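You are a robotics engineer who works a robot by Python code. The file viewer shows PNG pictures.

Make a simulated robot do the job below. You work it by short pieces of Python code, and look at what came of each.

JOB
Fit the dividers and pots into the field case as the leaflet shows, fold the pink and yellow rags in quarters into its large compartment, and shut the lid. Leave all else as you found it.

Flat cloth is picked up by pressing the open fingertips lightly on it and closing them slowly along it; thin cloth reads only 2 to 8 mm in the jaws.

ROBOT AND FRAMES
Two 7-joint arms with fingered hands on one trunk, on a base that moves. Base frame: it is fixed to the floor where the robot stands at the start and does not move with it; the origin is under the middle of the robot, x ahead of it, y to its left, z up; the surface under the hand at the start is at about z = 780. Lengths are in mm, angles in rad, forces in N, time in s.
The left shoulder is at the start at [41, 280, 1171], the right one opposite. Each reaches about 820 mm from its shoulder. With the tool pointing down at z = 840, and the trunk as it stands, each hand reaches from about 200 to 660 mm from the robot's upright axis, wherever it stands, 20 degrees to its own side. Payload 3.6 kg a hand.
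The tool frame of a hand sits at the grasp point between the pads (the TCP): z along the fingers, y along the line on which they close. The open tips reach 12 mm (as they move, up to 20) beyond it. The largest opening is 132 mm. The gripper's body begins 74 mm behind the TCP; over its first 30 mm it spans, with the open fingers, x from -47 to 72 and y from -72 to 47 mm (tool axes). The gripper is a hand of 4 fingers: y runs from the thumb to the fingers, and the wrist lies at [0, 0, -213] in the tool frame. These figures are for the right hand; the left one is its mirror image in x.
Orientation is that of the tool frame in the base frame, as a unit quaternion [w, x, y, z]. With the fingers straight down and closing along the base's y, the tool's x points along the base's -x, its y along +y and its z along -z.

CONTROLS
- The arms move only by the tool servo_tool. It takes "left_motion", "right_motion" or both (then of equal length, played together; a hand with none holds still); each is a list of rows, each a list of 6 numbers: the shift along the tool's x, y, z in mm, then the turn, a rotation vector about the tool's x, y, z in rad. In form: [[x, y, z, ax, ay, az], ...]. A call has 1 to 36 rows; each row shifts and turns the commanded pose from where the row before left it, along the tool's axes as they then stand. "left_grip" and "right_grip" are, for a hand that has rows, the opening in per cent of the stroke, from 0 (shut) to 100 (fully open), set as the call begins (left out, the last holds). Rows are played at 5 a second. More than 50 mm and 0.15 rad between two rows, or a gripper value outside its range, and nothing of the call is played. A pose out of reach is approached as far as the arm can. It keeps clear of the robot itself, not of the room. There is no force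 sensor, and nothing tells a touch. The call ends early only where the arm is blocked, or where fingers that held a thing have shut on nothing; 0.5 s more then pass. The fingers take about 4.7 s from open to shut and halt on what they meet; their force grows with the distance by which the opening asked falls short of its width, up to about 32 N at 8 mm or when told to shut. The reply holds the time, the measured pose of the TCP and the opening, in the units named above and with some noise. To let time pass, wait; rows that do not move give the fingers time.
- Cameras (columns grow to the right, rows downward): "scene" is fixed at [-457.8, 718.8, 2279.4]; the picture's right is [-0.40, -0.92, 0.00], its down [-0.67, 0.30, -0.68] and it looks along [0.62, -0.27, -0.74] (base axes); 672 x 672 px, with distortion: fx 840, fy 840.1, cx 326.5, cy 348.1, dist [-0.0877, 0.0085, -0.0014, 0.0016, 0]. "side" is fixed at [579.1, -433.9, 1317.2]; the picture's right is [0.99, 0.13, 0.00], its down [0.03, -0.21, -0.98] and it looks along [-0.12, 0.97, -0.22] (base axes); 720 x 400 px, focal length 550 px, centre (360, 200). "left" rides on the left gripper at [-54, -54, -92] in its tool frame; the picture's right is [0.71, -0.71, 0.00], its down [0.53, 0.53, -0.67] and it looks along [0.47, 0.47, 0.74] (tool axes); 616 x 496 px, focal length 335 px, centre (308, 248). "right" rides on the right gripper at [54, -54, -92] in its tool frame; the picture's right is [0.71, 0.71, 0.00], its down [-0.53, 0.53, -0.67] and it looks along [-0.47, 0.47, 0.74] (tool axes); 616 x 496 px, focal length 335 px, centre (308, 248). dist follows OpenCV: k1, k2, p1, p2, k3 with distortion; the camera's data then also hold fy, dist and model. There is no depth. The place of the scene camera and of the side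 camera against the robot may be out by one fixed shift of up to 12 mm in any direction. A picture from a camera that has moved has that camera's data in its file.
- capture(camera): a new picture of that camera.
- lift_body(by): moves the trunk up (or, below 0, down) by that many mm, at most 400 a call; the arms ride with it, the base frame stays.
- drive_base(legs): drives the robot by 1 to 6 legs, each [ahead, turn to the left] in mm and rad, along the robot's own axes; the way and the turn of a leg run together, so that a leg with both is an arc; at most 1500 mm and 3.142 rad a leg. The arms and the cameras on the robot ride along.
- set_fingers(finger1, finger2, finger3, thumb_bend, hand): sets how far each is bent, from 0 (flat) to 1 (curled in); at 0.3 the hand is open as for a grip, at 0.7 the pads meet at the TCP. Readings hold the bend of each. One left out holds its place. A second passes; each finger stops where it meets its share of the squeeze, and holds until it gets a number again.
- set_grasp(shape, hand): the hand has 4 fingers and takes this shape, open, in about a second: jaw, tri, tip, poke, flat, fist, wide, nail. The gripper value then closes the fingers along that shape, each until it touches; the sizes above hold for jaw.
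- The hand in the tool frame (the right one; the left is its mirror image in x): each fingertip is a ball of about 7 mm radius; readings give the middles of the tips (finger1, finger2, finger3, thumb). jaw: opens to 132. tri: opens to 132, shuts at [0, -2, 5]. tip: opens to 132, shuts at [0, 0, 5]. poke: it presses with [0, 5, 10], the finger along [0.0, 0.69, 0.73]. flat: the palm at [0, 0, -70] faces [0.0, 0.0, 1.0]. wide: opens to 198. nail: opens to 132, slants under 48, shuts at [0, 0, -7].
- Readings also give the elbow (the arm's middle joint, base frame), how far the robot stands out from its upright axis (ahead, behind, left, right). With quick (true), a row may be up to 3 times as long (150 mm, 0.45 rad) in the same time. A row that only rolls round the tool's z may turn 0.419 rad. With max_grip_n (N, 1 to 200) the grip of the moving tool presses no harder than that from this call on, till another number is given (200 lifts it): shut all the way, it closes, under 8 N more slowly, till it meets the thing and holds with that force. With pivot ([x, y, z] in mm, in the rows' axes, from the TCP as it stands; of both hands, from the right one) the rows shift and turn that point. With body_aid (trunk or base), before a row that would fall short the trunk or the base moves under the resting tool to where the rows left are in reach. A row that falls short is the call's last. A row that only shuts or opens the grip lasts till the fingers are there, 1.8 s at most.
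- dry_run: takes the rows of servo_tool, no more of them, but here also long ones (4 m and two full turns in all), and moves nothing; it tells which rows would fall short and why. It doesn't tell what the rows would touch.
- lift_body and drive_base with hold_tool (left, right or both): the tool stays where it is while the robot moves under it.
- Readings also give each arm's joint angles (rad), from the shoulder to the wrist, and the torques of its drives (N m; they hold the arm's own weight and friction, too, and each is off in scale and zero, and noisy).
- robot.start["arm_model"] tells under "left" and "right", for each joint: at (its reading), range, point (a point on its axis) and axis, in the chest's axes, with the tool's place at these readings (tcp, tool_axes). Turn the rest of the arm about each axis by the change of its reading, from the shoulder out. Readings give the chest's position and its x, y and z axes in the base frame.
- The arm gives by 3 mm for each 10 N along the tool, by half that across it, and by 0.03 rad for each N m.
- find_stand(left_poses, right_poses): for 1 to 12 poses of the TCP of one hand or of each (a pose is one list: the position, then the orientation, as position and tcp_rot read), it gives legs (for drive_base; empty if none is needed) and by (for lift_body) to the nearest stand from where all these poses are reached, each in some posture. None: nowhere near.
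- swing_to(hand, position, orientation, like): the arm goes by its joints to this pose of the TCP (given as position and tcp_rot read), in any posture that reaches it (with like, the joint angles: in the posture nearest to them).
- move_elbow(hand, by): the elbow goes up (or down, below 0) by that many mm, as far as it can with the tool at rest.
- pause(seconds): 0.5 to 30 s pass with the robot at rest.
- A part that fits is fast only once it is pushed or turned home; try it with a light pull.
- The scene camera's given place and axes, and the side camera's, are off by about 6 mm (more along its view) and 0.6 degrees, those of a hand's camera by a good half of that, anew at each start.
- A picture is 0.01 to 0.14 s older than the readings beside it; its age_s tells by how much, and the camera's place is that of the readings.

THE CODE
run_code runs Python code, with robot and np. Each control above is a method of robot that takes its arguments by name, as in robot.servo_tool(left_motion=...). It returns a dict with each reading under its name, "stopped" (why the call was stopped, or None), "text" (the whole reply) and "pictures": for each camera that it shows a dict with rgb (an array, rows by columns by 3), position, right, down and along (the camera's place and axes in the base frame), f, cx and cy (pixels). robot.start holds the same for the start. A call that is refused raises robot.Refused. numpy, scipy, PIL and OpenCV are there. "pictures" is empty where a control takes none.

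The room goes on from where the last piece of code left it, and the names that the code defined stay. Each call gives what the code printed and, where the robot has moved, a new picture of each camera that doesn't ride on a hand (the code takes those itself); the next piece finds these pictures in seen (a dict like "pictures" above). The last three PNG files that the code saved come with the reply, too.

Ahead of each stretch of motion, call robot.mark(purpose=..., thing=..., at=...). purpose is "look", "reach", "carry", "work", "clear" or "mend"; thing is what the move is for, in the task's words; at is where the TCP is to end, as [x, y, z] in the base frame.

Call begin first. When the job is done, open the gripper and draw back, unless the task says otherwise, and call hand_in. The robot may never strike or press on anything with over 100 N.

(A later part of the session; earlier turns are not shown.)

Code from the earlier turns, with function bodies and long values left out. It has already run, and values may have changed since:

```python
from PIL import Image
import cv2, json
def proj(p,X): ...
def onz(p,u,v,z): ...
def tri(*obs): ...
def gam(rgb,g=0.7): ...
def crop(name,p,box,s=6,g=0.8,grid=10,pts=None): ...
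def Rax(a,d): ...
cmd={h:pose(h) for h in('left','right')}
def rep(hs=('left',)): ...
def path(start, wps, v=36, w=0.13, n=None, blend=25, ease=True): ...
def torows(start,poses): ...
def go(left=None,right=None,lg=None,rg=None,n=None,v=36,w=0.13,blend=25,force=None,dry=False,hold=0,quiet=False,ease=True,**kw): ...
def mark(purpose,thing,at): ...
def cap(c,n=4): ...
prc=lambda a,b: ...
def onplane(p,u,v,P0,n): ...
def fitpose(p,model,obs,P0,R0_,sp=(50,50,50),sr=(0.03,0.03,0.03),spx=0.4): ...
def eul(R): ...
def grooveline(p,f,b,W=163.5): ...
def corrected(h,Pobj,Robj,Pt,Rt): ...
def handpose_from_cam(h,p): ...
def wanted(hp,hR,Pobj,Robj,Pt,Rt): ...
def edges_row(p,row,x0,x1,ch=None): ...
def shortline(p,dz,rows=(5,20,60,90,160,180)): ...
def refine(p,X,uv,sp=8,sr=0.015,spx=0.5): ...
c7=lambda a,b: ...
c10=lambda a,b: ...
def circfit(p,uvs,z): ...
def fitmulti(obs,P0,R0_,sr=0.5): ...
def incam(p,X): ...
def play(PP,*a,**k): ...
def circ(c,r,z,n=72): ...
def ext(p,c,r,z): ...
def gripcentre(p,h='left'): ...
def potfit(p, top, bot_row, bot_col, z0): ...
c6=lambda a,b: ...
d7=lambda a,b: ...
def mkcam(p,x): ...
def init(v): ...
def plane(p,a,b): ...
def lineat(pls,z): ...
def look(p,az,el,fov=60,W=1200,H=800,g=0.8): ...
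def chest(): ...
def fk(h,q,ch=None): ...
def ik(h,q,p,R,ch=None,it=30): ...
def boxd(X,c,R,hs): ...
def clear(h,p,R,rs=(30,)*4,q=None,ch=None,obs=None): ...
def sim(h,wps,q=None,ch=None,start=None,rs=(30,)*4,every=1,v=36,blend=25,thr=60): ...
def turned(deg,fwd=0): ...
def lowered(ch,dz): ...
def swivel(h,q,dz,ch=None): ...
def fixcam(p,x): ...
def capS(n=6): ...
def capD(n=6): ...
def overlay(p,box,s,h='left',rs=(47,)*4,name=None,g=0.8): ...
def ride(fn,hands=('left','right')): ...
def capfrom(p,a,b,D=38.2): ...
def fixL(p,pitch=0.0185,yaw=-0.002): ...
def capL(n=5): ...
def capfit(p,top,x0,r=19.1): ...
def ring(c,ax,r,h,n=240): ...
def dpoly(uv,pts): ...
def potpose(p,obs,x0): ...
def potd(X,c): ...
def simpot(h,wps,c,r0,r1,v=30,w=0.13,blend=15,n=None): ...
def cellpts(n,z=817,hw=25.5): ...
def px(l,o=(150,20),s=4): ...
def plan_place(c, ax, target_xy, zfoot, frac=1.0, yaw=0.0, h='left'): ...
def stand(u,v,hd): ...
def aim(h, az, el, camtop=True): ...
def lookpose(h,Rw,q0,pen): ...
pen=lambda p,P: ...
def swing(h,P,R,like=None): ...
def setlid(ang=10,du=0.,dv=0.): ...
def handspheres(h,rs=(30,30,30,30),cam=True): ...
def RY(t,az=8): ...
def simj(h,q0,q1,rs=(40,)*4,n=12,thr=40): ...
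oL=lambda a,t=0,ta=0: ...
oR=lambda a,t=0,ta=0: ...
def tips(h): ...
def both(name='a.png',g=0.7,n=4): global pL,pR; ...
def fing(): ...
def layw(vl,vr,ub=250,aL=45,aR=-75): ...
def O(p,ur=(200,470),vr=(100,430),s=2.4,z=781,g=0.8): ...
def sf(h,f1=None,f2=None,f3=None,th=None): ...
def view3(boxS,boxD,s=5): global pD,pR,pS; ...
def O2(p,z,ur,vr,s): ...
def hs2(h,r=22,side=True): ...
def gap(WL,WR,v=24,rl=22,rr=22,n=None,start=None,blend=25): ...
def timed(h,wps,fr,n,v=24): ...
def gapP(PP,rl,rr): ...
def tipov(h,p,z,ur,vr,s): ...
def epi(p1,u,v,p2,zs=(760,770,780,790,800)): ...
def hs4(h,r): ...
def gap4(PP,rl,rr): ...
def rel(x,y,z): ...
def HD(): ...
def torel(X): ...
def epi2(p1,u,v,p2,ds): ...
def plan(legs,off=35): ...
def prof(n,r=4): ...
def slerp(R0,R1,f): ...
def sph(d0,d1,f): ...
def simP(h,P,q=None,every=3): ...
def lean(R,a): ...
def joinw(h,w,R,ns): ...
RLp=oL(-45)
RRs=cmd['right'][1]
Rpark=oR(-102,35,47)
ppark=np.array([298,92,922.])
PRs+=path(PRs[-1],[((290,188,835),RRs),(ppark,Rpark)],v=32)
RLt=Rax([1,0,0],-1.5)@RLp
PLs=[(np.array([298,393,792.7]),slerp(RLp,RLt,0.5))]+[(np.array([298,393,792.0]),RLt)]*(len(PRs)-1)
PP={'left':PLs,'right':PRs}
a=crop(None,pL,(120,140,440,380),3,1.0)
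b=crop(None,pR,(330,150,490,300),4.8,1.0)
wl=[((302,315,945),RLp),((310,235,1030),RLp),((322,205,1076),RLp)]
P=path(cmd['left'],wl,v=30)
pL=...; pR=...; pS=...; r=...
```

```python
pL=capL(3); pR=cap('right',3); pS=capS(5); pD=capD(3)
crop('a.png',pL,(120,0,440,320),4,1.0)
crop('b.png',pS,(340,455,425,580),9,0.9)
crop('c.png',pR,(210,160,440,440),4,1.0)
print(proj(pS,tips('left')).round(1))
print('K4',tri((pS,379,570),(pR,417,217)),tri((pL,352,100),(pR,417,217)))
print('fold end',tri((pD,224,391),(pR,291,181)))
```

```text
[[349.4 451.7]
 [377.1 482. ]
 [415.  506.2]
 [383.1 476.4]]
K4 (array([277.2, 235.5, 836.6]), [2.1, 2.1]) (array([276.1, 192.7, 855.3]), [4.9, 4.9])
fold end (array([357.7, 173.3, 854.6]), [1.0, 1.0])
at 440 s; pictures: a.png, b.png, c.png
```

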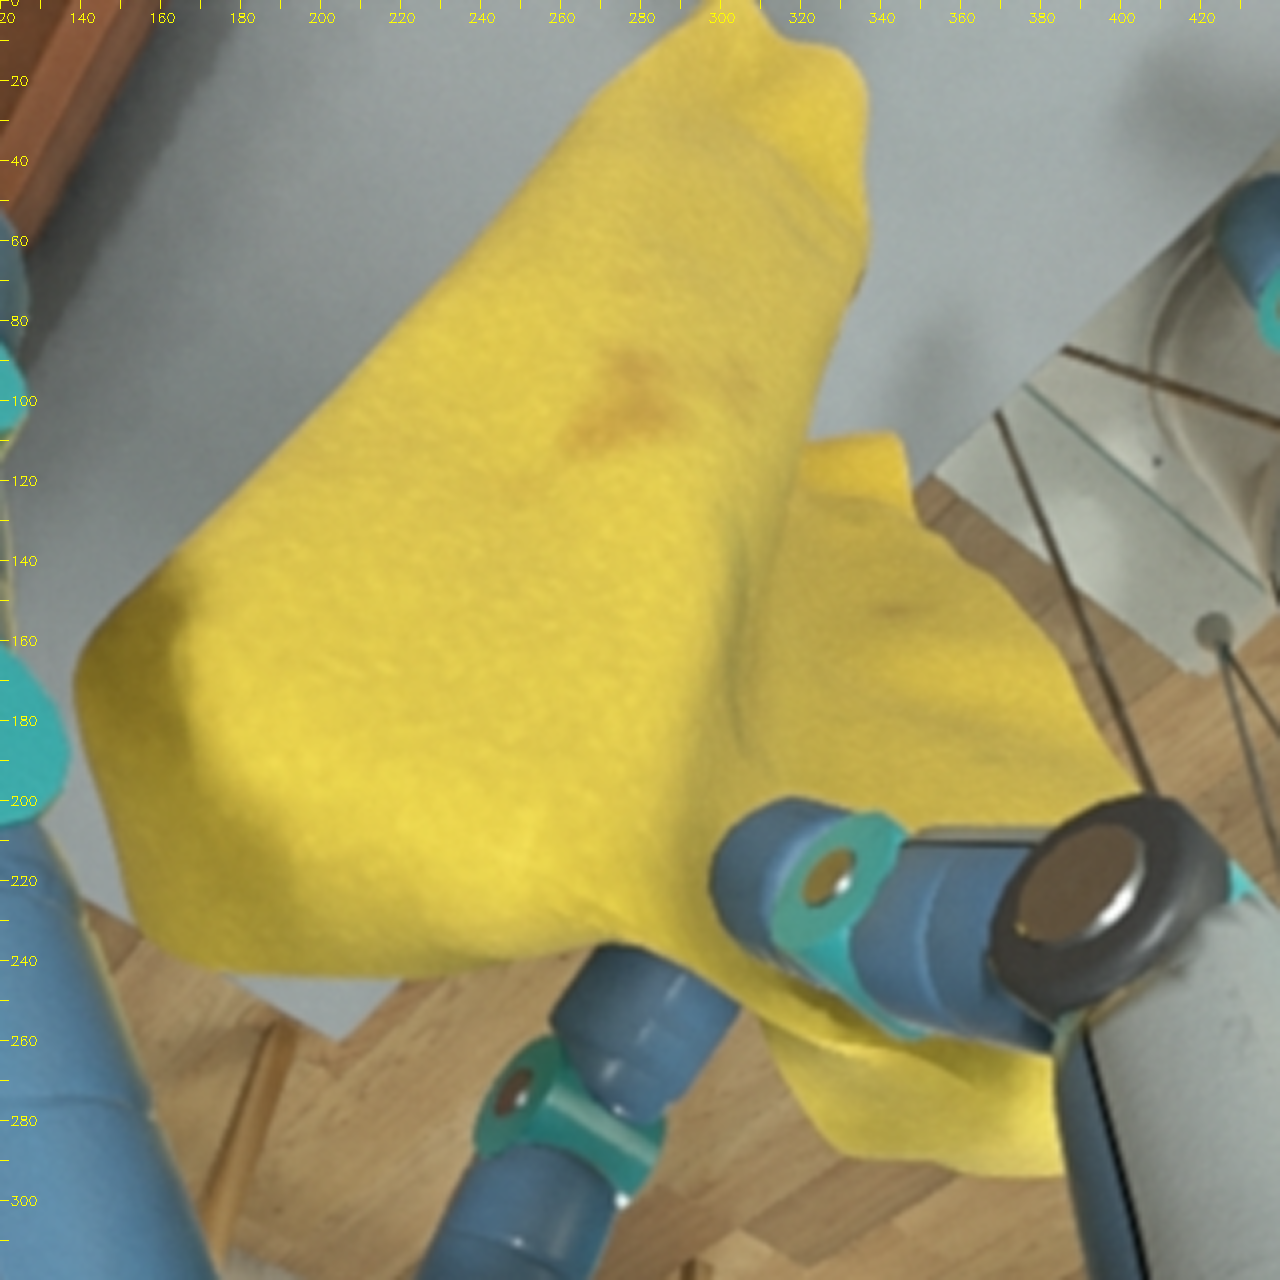

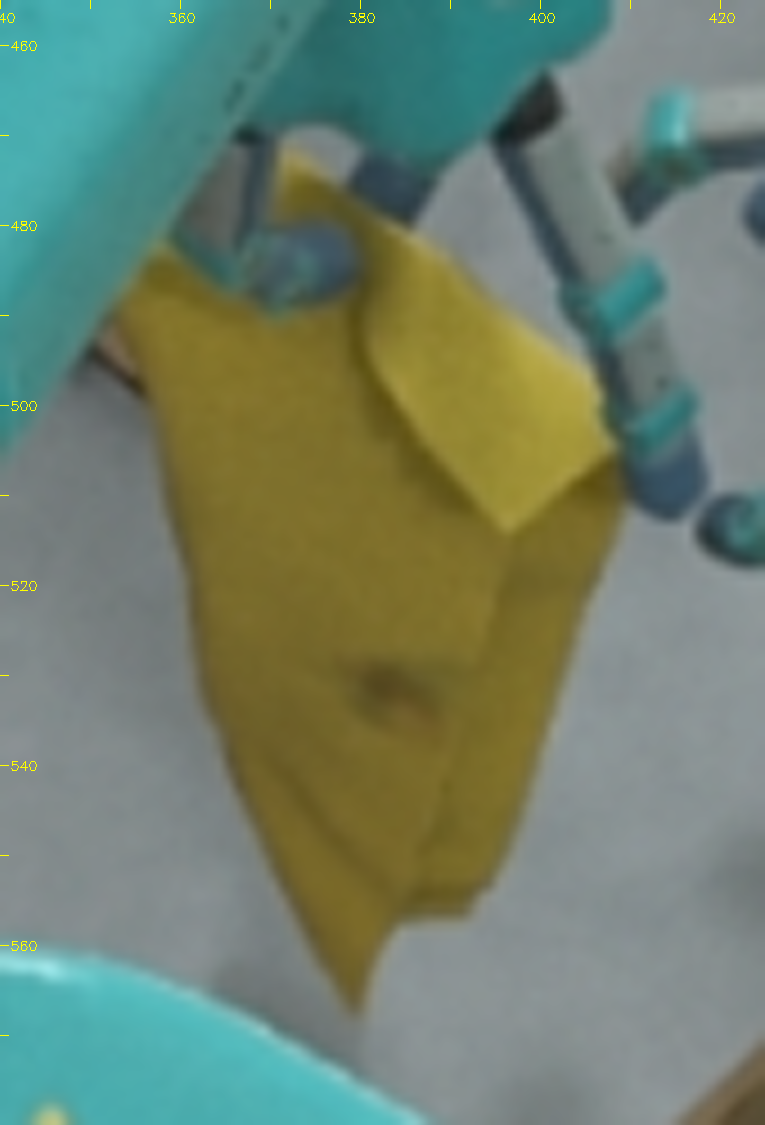

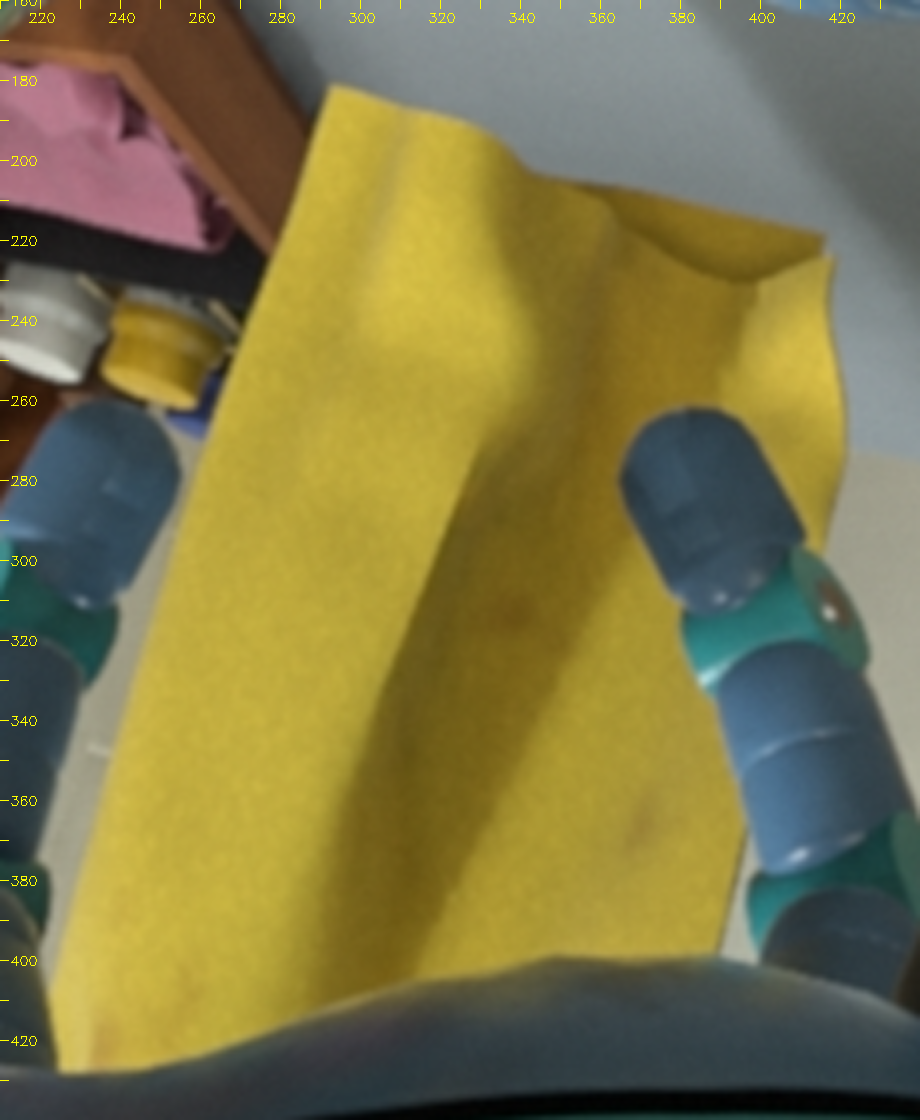

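```python
mark('carry','yellow rag',(533,180,1035))
r=ride(lambda: robot.drive_base(legs=[[105,0.07]]))
rep(('left','right')); fing()
RLp=oL(-45)
wl=[((500,190,1074),RLp),((533,178,1036),RLp),((533,255,1020),RLp),((533,320,995),RLp),((533,365,960),RLp),((533,392,925),RLp)]
P=path(cmd['left'],wl,v=22,blend=18)
ql=simP('left',P,every=3); gap4({'left':P,'right':[cmd['right']]*len(P)},78,43)
r=robot.dry_run(left_motion=torows(cmd['left'],P)); print(r['text'])
```

```text
base [-0.5, 111.2, 0.575] stopped None t 442.0
left T [ 411.1  249.4 1076.3] az -40.8 z [0.006, -0.001, -1.0] w 63.6 err [-1.8 -0.1 -0. ] 0.004 j [1.72, 0.66, -1.18, 1.77, -1.34, 1.66, -0.23] elb [ 297.8  513.9 1255.9]
right T [396.3 132.5 922.2] az -92.7 z [0.36, 0.444, -0.821] w 72.2 err [-0.8 -2.2 -0.3] 0.011 j [1.47, 0.77, -1.61, 2.4, 0.69, -1.19, 0.16] elb [ 453.  -205.3 1180.1]
t 442.0 stopped None
left [[-77.1, 0.0, 1.9], [0.0, 9.9, 3.7], [78.0, -0.4, 2.8], [-0.1, -5.1, 2.1]] [12.6, 3.6, 4.6, -1.0, -0.1, -0.1, 0.0]
right [[43.0, 0.0, 4.4], [0.3, 43.5, 4.9], [-43.3, -0.7, 4.9], [0.0, -42.6, 5.0]] [8.2, 2.4, 3.9, 0.8, -0.2, 0.2, 0.1]
l 0 [ 422.  243. 1076.] elb [ 301.  505. 1255.] [1.72, 0.63, -1.19, 1.71, -1.35, 1.67, -0.27] e0.000 {}
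l 3 [ 475.  207. 1075.] elb [ 320.  449. 1252.] [1.76, 0.44, -1.22, 1.39, -1.39, 1.68, -0.45] e0.000 {}
l 6 [ 522.  182. 1049.] elb [ 329.  397. 1236.] [1.77, 0.27, -1.26, 1.07, -1.43, 1.65, -0.63] e0.000 {}
l 9 [ 533.  223. 1027.] elb [ 328.  427. 1223.] [1.7, 0.35, -1.28, 1.11, -1.46, 1.62, -0.69] e0.000 {}
l 12 [ 533.  285. 1009.] elb [ 318.  478. 1213.] [1.63, 0.5, -1.29, 1.23, -1.48, 1.59, -0.74] e0.000 {}
l 15 [533. 341. 979.] elb [ 304.  517. 1197.] [1.55, 0.61, -1.31, 1.29, -1.51, 1.54, -0.81] e0.000 {'shelf': (46, 'hand49')}
l 18 [533. 386. 933.] elb [ 291.  542. 1174.] [1.46, 0.67, -1.34, 1.29, -1.56, 1.47, -0.9] e0.000 {}
l 19 [533. 392. 925.] elb [ 289.  545. 1170.] [1.44, 0.68, -1.35, 1.29, -1.56, 1.46, -0.91] e0.000 {}
[65, 68, 74, 82, 78, 71, 57, 52, 60, 74, 90, 100, 105, 112, 121, 131, 143, 155, 167, 173]
every row is in reach
left fingertips at the last pose, as now bent (base frame): [[438.0, 578.0, 922.0], [361.0, 560.0, 920.0], [292.0, 524.0, 921.0], [367.0, 546.0, 921.0]]
at 442 s; pictures: scene, side
```

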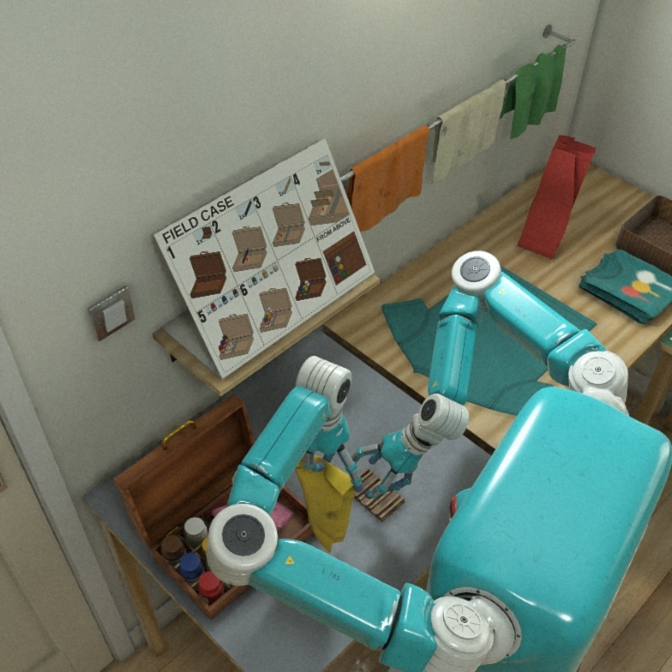

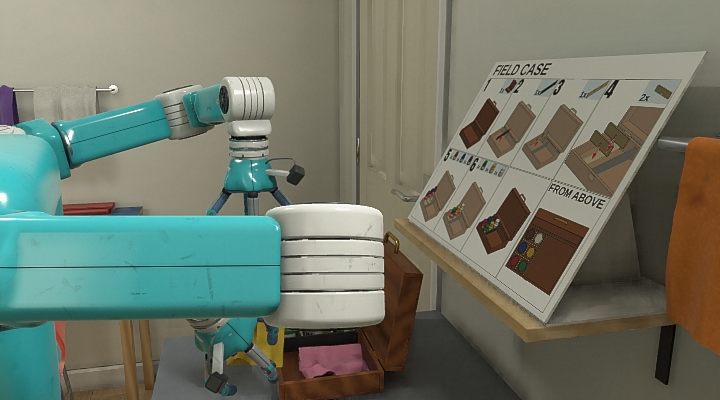

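```python
pL=capL(2); pR=cap('right',2)
C=np.array([[449.4,229.3,821.5],[444,518,821.5],[621.7,521.2,821.5],[627.1,232.4,821.5]])
ims=[]
for p in (pL,pR):
    im=cv2.resize(gam(p['rgb'],0.8),None,fx=1.5,fy=1.5,interpolation=cv2.INTER_CUBIC)
    for a,b in zip(C,np.roll(C,1,0)):
        for uv in proj(p,a+(b-a)*np.linspace(0,1,30)[:,None]): cv2.circle(im,(int(uv[0]*1.5),int(uv[1]*1.5)),1,(0,255,0),-1)
    ims.append(im)
Image.fromarray(np.hstack(ims)).save('a.png')
```

```text
at 446 s; pictures: a.png
```

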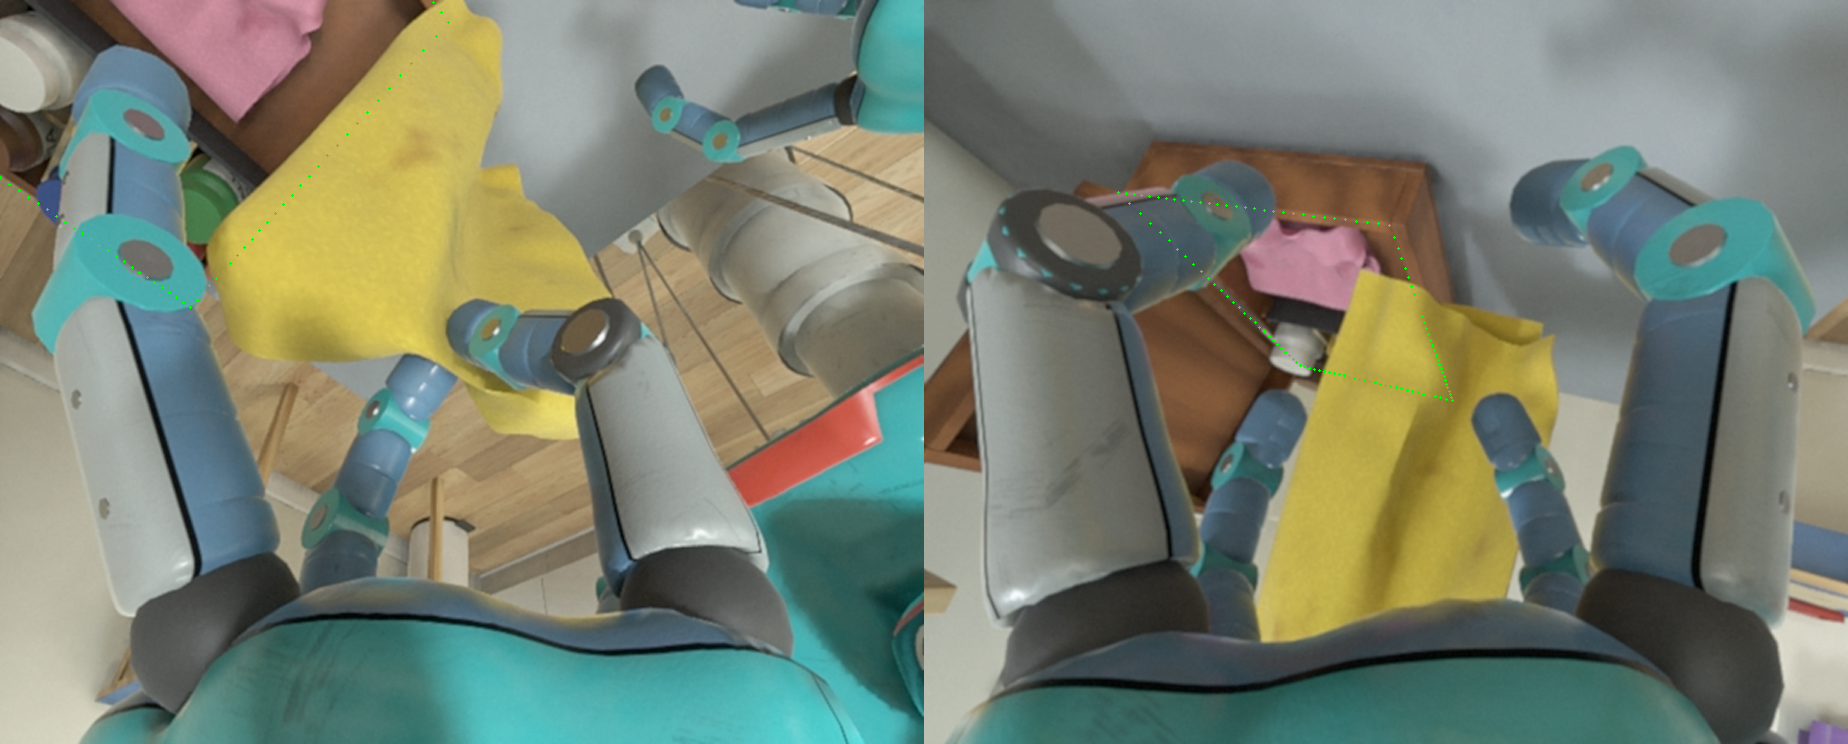

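```python
wl=[((498,208,1076),RLp),((533,174,1068),RLp),((533,176,1034),RLp),((533,255,1020),RLp),((533,320,995),RLp),((533,365,960),RLp),((533,382,938),RLp)]
P=path(cmd['left'],wl,v=21,blend=16)
print(len(P),[p.round().tolist() for p,R in P[:12]])
mark('work','yellow rag, second fold into the compartment',(533,264,836))
r=play({'left':P})
def views(n=2):
    global pL,pR,pS,pD
    pL=capL(n); pR=cap('right',n); pS=capS(n+1); pD=capD(n+1)
    Image.fromarray(np.hstack([cv2.resize(gam(p['rgb'],0.9),None,fx=1.5,fy=1.5,interpolation=cv2.INTER_CUBIC) for p in (pL,pR)])).save('a.png')
    a=crop(None,pS,(190,450,335,580),6,0.8); b=crop(None,pD,(260,300,400,400),7.8,0.7)
    H=min(len(a),len(b)); Image.fromarray(np.hstack([a[:H],b[:H]])).save('b.png')
views()
```

```text
21 [[422.0, 245.0, 1076.0], [441.0, 236.0, 1076.0], [459.0, 227.0, 1076.0], [478.0, 218.0, 1076.0], [496.0, 208.0, 1075.0], [511.0, 195.0, 1073.0], [526.0, 181.0, 1069.0], [533.0, 175.0, 1057.0], [533.0, 178.0, 1039.0], [533.0, 193.0, 1031.0], [533.0, 214.0, 1027.0], [533.0, 234.0, 1024.0]]
left T [531.6 382.  937.2] az -44.9 z [0.0, 0.0, -1.0] w 63.6 err [-1.4  0.  -0.8] 0.003 j [1.47, 0.68, -1.34, 1.31, -1.55, 1.48, -0.87] elb [ 291.2  543.1 1177. ]
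t 450.2 stopped None
at 450 s; pictures: scene, side, a.png, b.png
```

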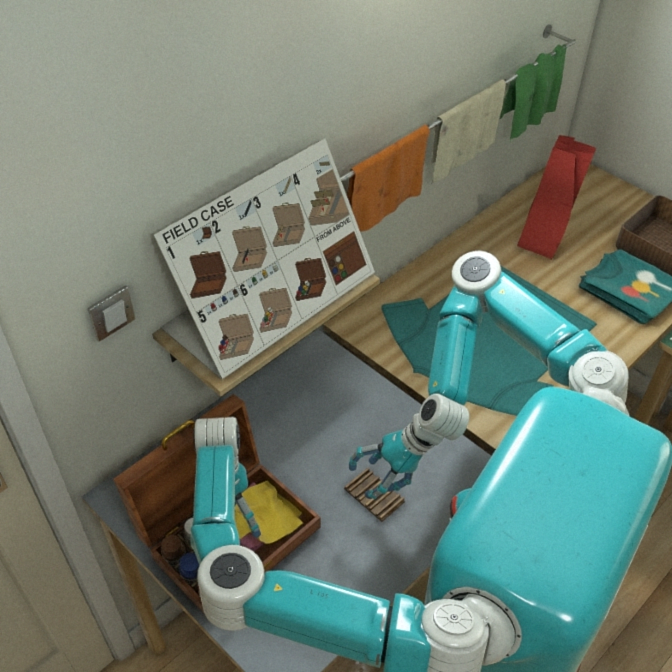

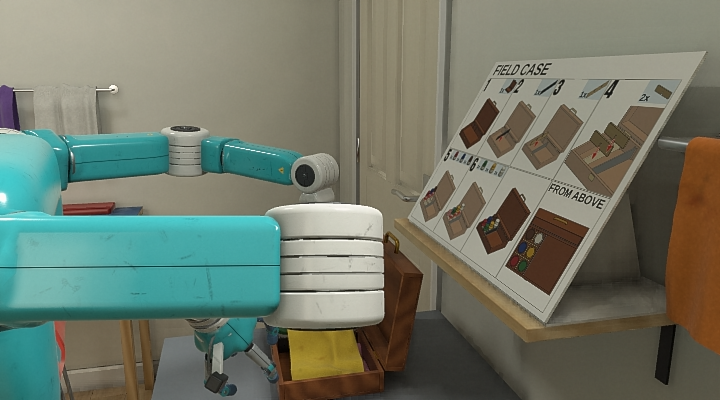

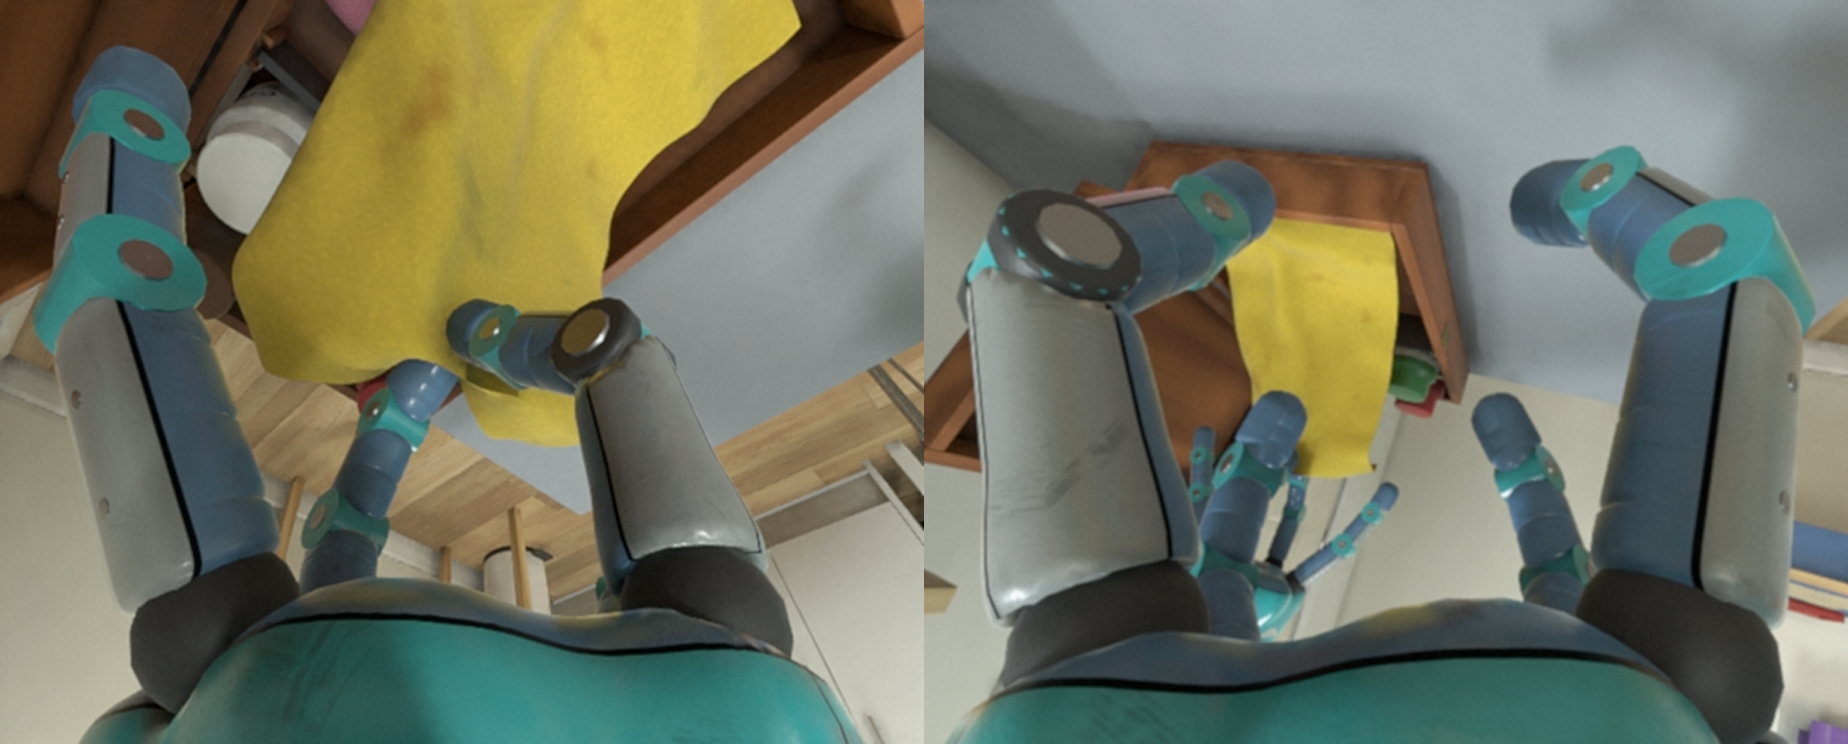

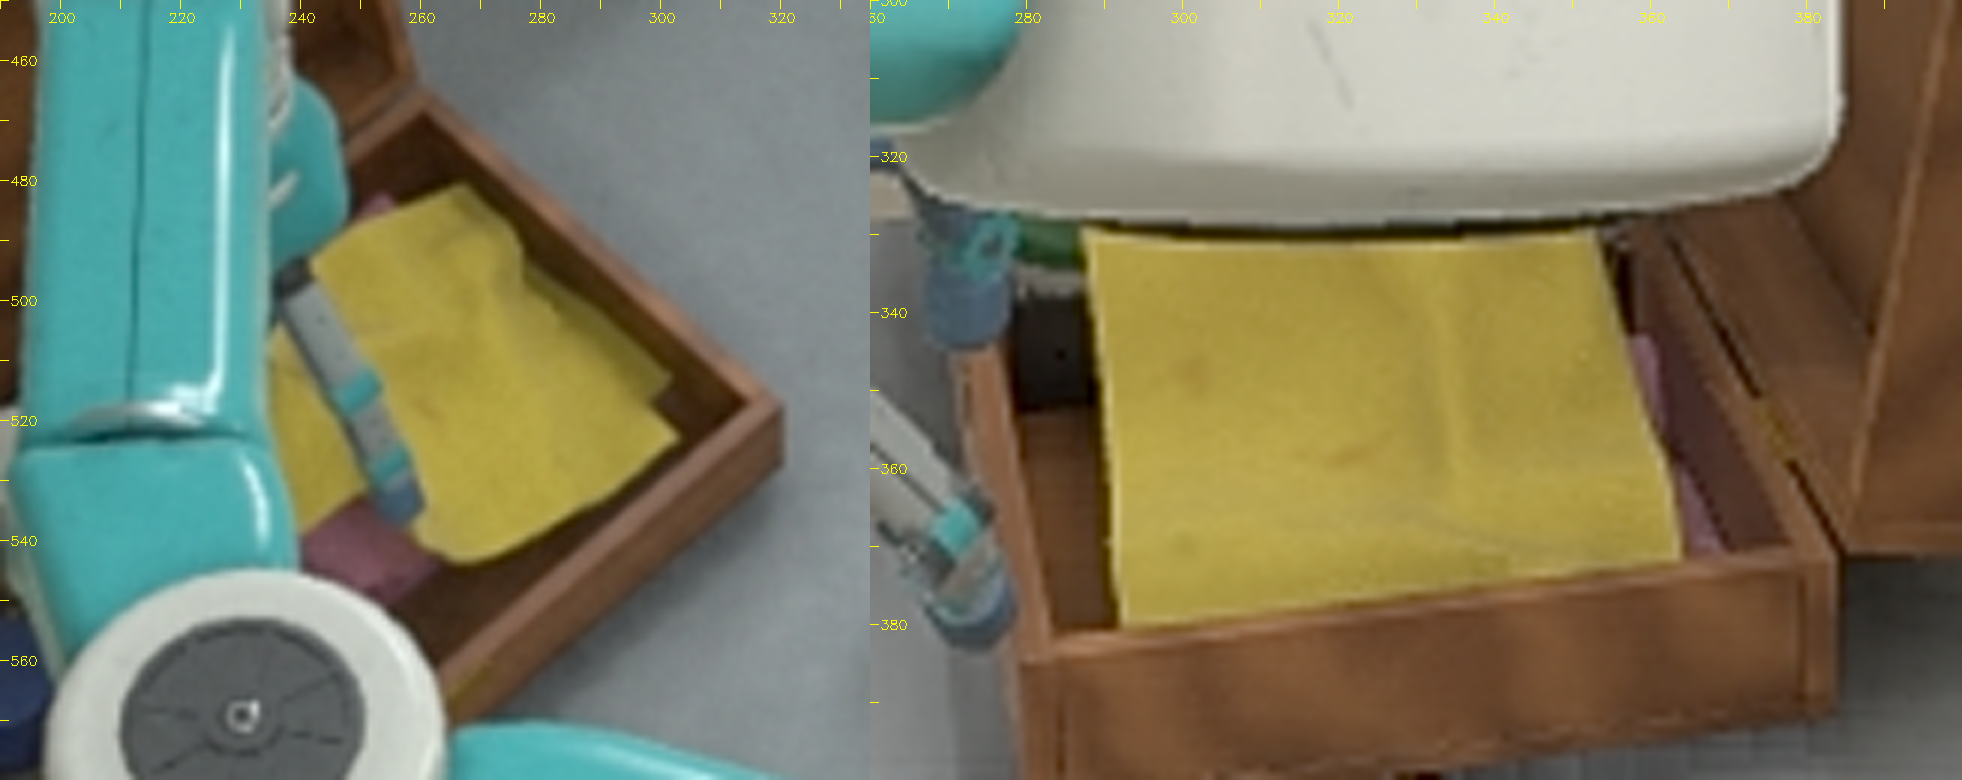

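```python
for uv in [(302,513),(277,493),(268,481),(303,523),(266,544)]:
    print(uv,[onz(pS,*uv,z).round().tolist() for z in (790,800,810)])
print('K3',tri((pS,303,523),(pL,534,17)))
print('edge',[onplane(pL,*uv,(472,0,0),(1,0,0)).round().tolist() for uv in [(480,62),(465,87),(430,108),(410,135),(402,190)]])
Image.fromarray(O(pS,(430,650),(210,430),5,800)).save('c.png')
print(tips('left').round(1))
```

```text
(302, 513) [[494.0, 237.0, 790.0], [489.0, 241.0, 800.0], [485.0, 245.0, 810.0]]
(277, 493) [[566.0, 242.0, 790.0], [561.0, 246.0, 800.0], [555.0, 250.0, 810.0]]
(268, 481) [[601.0, 235.0, 790.0], [596.0, 239.0, 800.0], [590.0, 243.0, 810.0]]
(303, 523) [[475.0, 251.0, 790.0], [471.0, 255.0, 800.0], [466.0, 259.0, 810.0]]
(266, 544) [[491.0, 338.0, 790.0], [486.0, 341.0, 800.0], [482.0, 345.0, 810.0]]
K3 (array([474.4, 252.5, 791.7]), [0.5, 0.5])
edge [[472.0, 286.0, 786.0], [472.0, 301.0, 801.0], [472.0, 324.0, 792.0], [472.0, 344.0, 804.0], [472.0, 363.0, 854.0]]
[[608.7 382.2 935.3]
 [531.6 391.9 933.5]
 [453.6 381.4 934.4]
 [531.7 376.9 935.1]]
at 450 s; pictures: c.png
```

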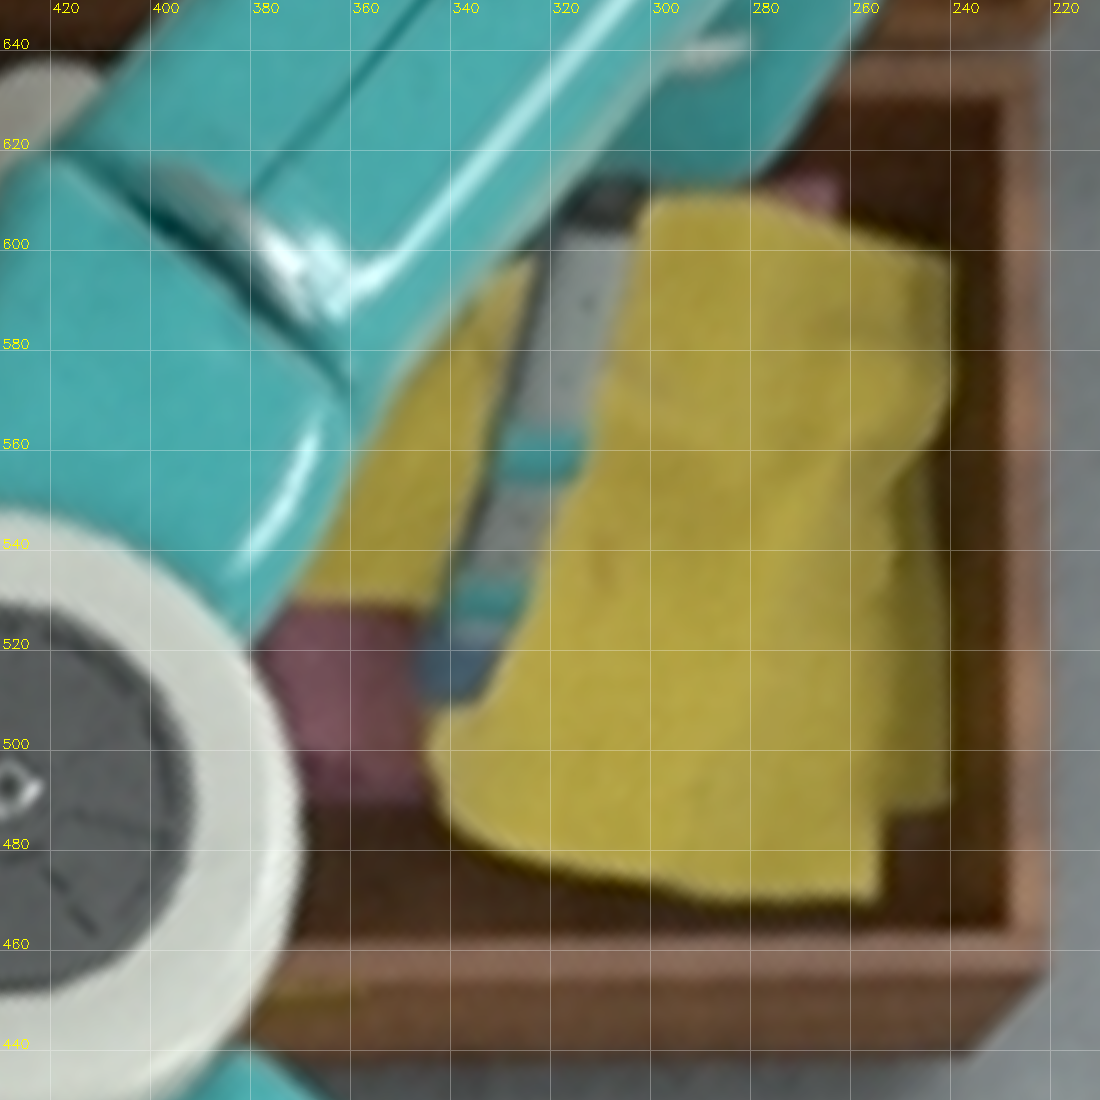

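```python
pts=[(534,391,931),(535,398,926),(535,398,925),(535,386,923),(536,366,920),(536,343,915),(536,320,905),(536,301,891),(536,286,874),(536,275,857),(536,269,846),(536,267,841)]
P=[(np.array(p,float),RLp) for p in pts]
ql=simP('left',P,every=11); gap4({'left':P,'right':[cmd['right']]*len(P)},78,43)
r=play({'left':P})
views()
Image.fromarray(O(pS,(430,650),(210,430),5,805)).save('c.png'); print(tips('left').round(1))
```

```text
l 0 [534. 391. 931.] elb [ 291.  545. 1173.] [1.45, 0.68, -1.34, 1.29, -1.56, 1.47, -0.91] e0.000 {}
l 11 [536. 267. 841.] elb [ 321.  449. 1120.] [1.4, 0.32, -1.42, 1.08, -1.66, 1.35, -0.76] e0.000 {'case': (8, 'hand0'), 'lidR': (41, 'hand49')}
[172, 179, 179, 169, 155, 139, 126, 119, 112, 103, 99, 98]
left T [535.3 267.1 840.8] az -44.9 z [0.0, 0.0, -1.0] w 63.6 err [-0.7  0.1 -0.2] 0.003 j [1.4, 0.33, -1.42, 1.1, -1.66, 1.35, -0.75] elb [ 320.9  451.6 1121. ]
t 453.3 stopped None
[[612.4 267.3 838.9]
 [535.3 277.  837.1]
 [457.3 266.5 838. ]
 [535.5 262.  838.7]]
at 453 s; pictures: scene, side, a.png, b.png, c.png
```

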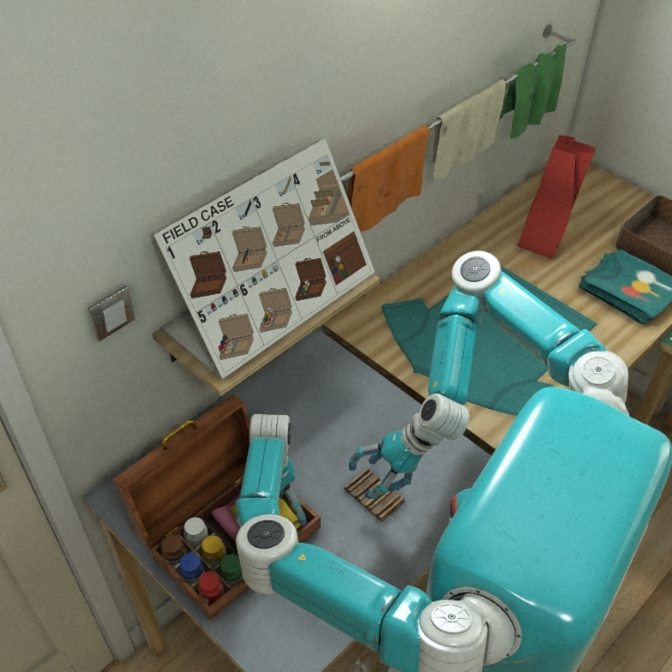

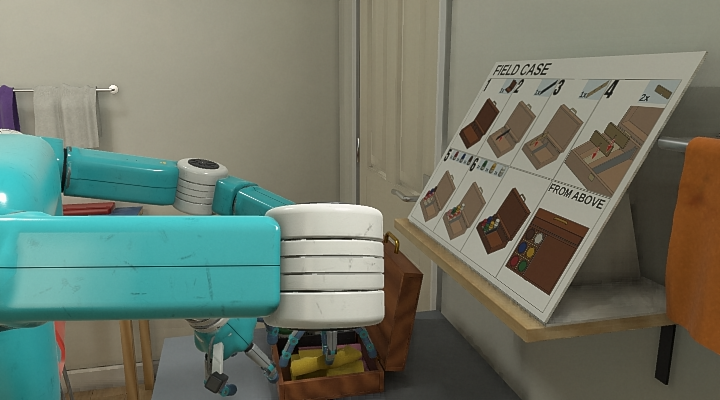

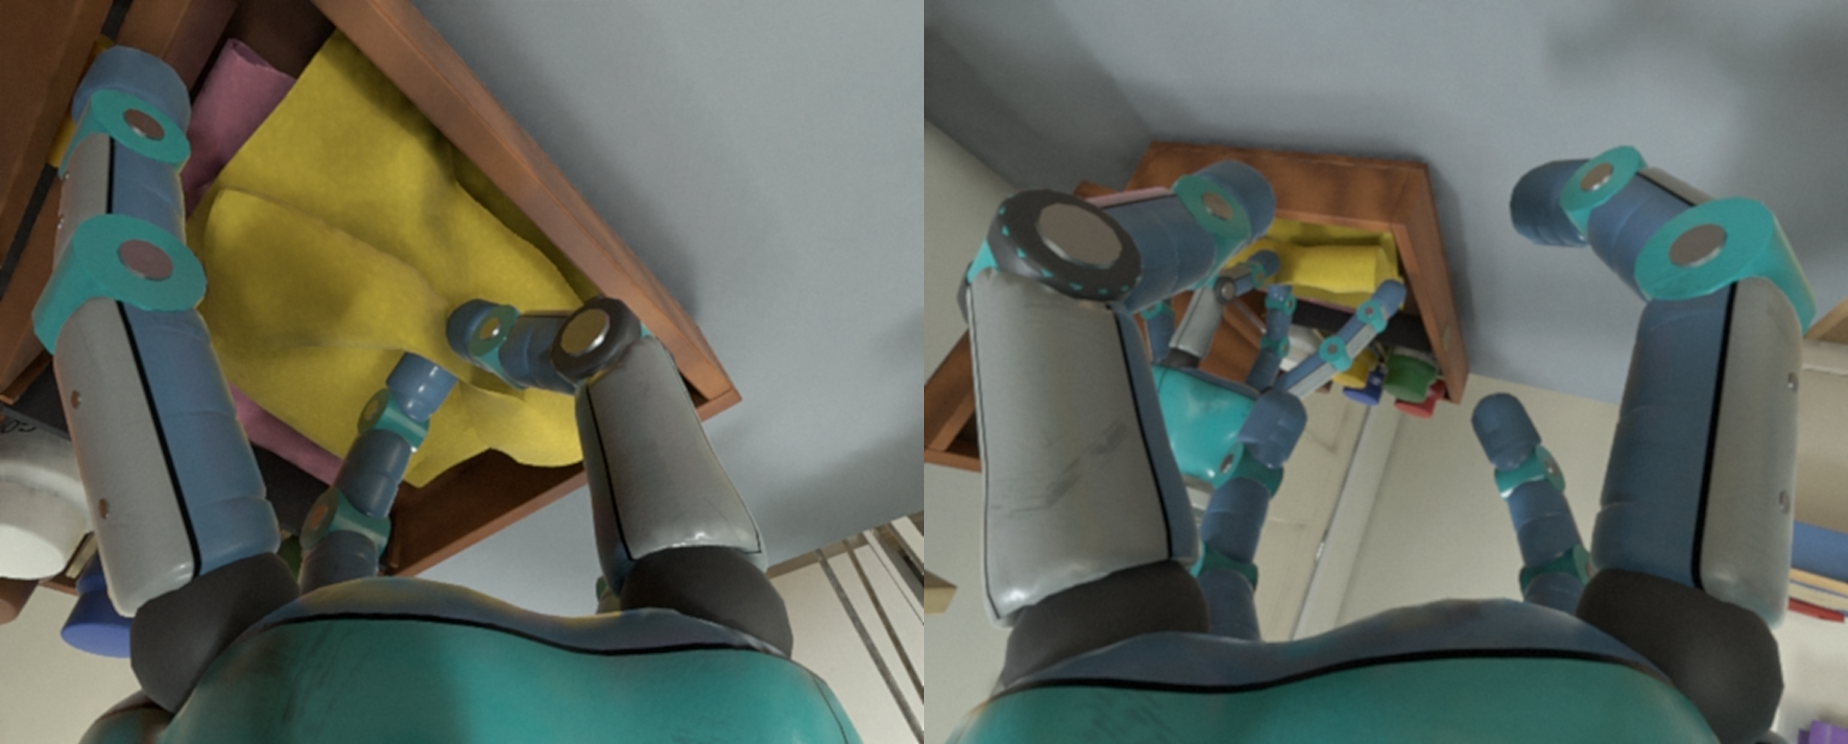

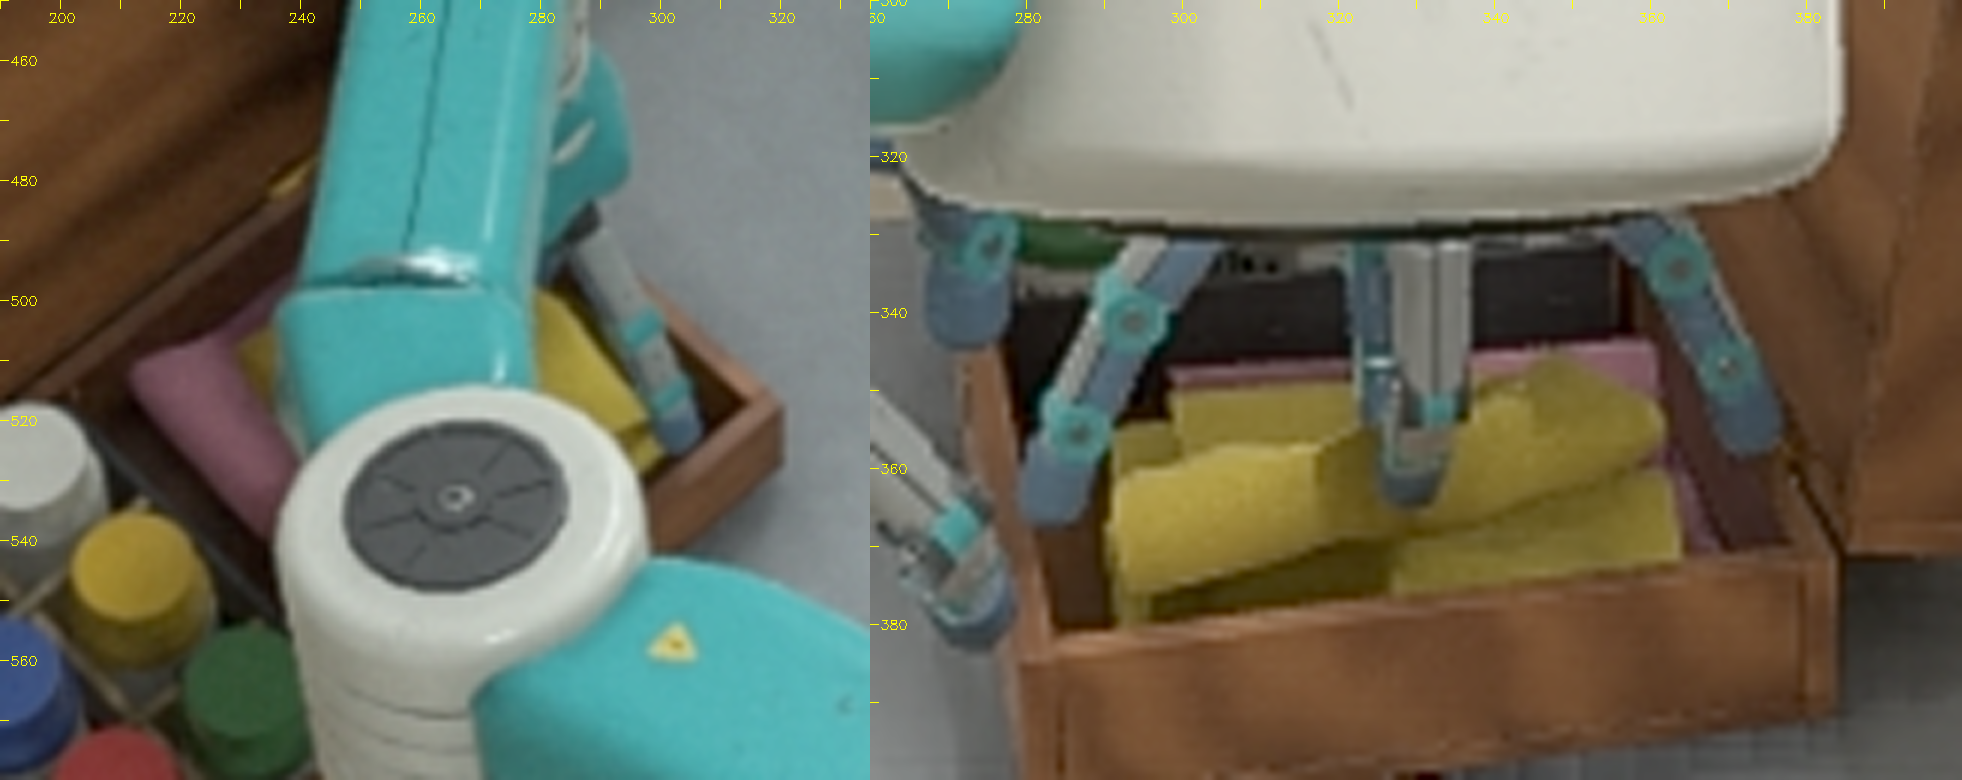

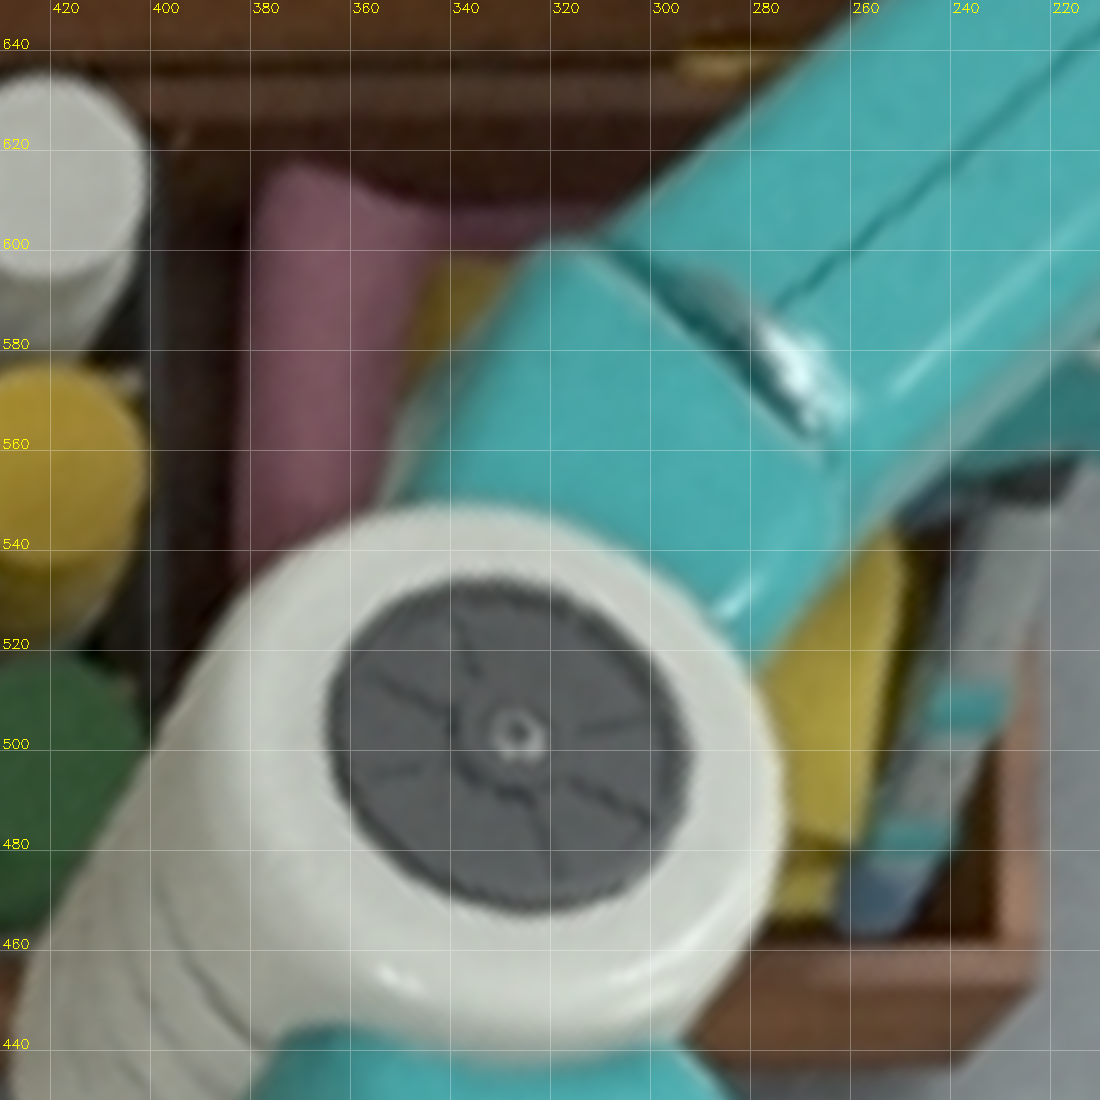

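```python
pL=capL(5); pR=cap('right',5); pD=capD(6)
crop('a.png',pL,(110,0,500,340),4,0.7)
crop('b.png',pR,(180,130,340,230),9,0.8)
Image.fromarray(O(pL,(440,640),(220,410),6,805,0.7)).save('c.png')
```

```text
at 453 s; pictures: a.png, b.png, c.png
```

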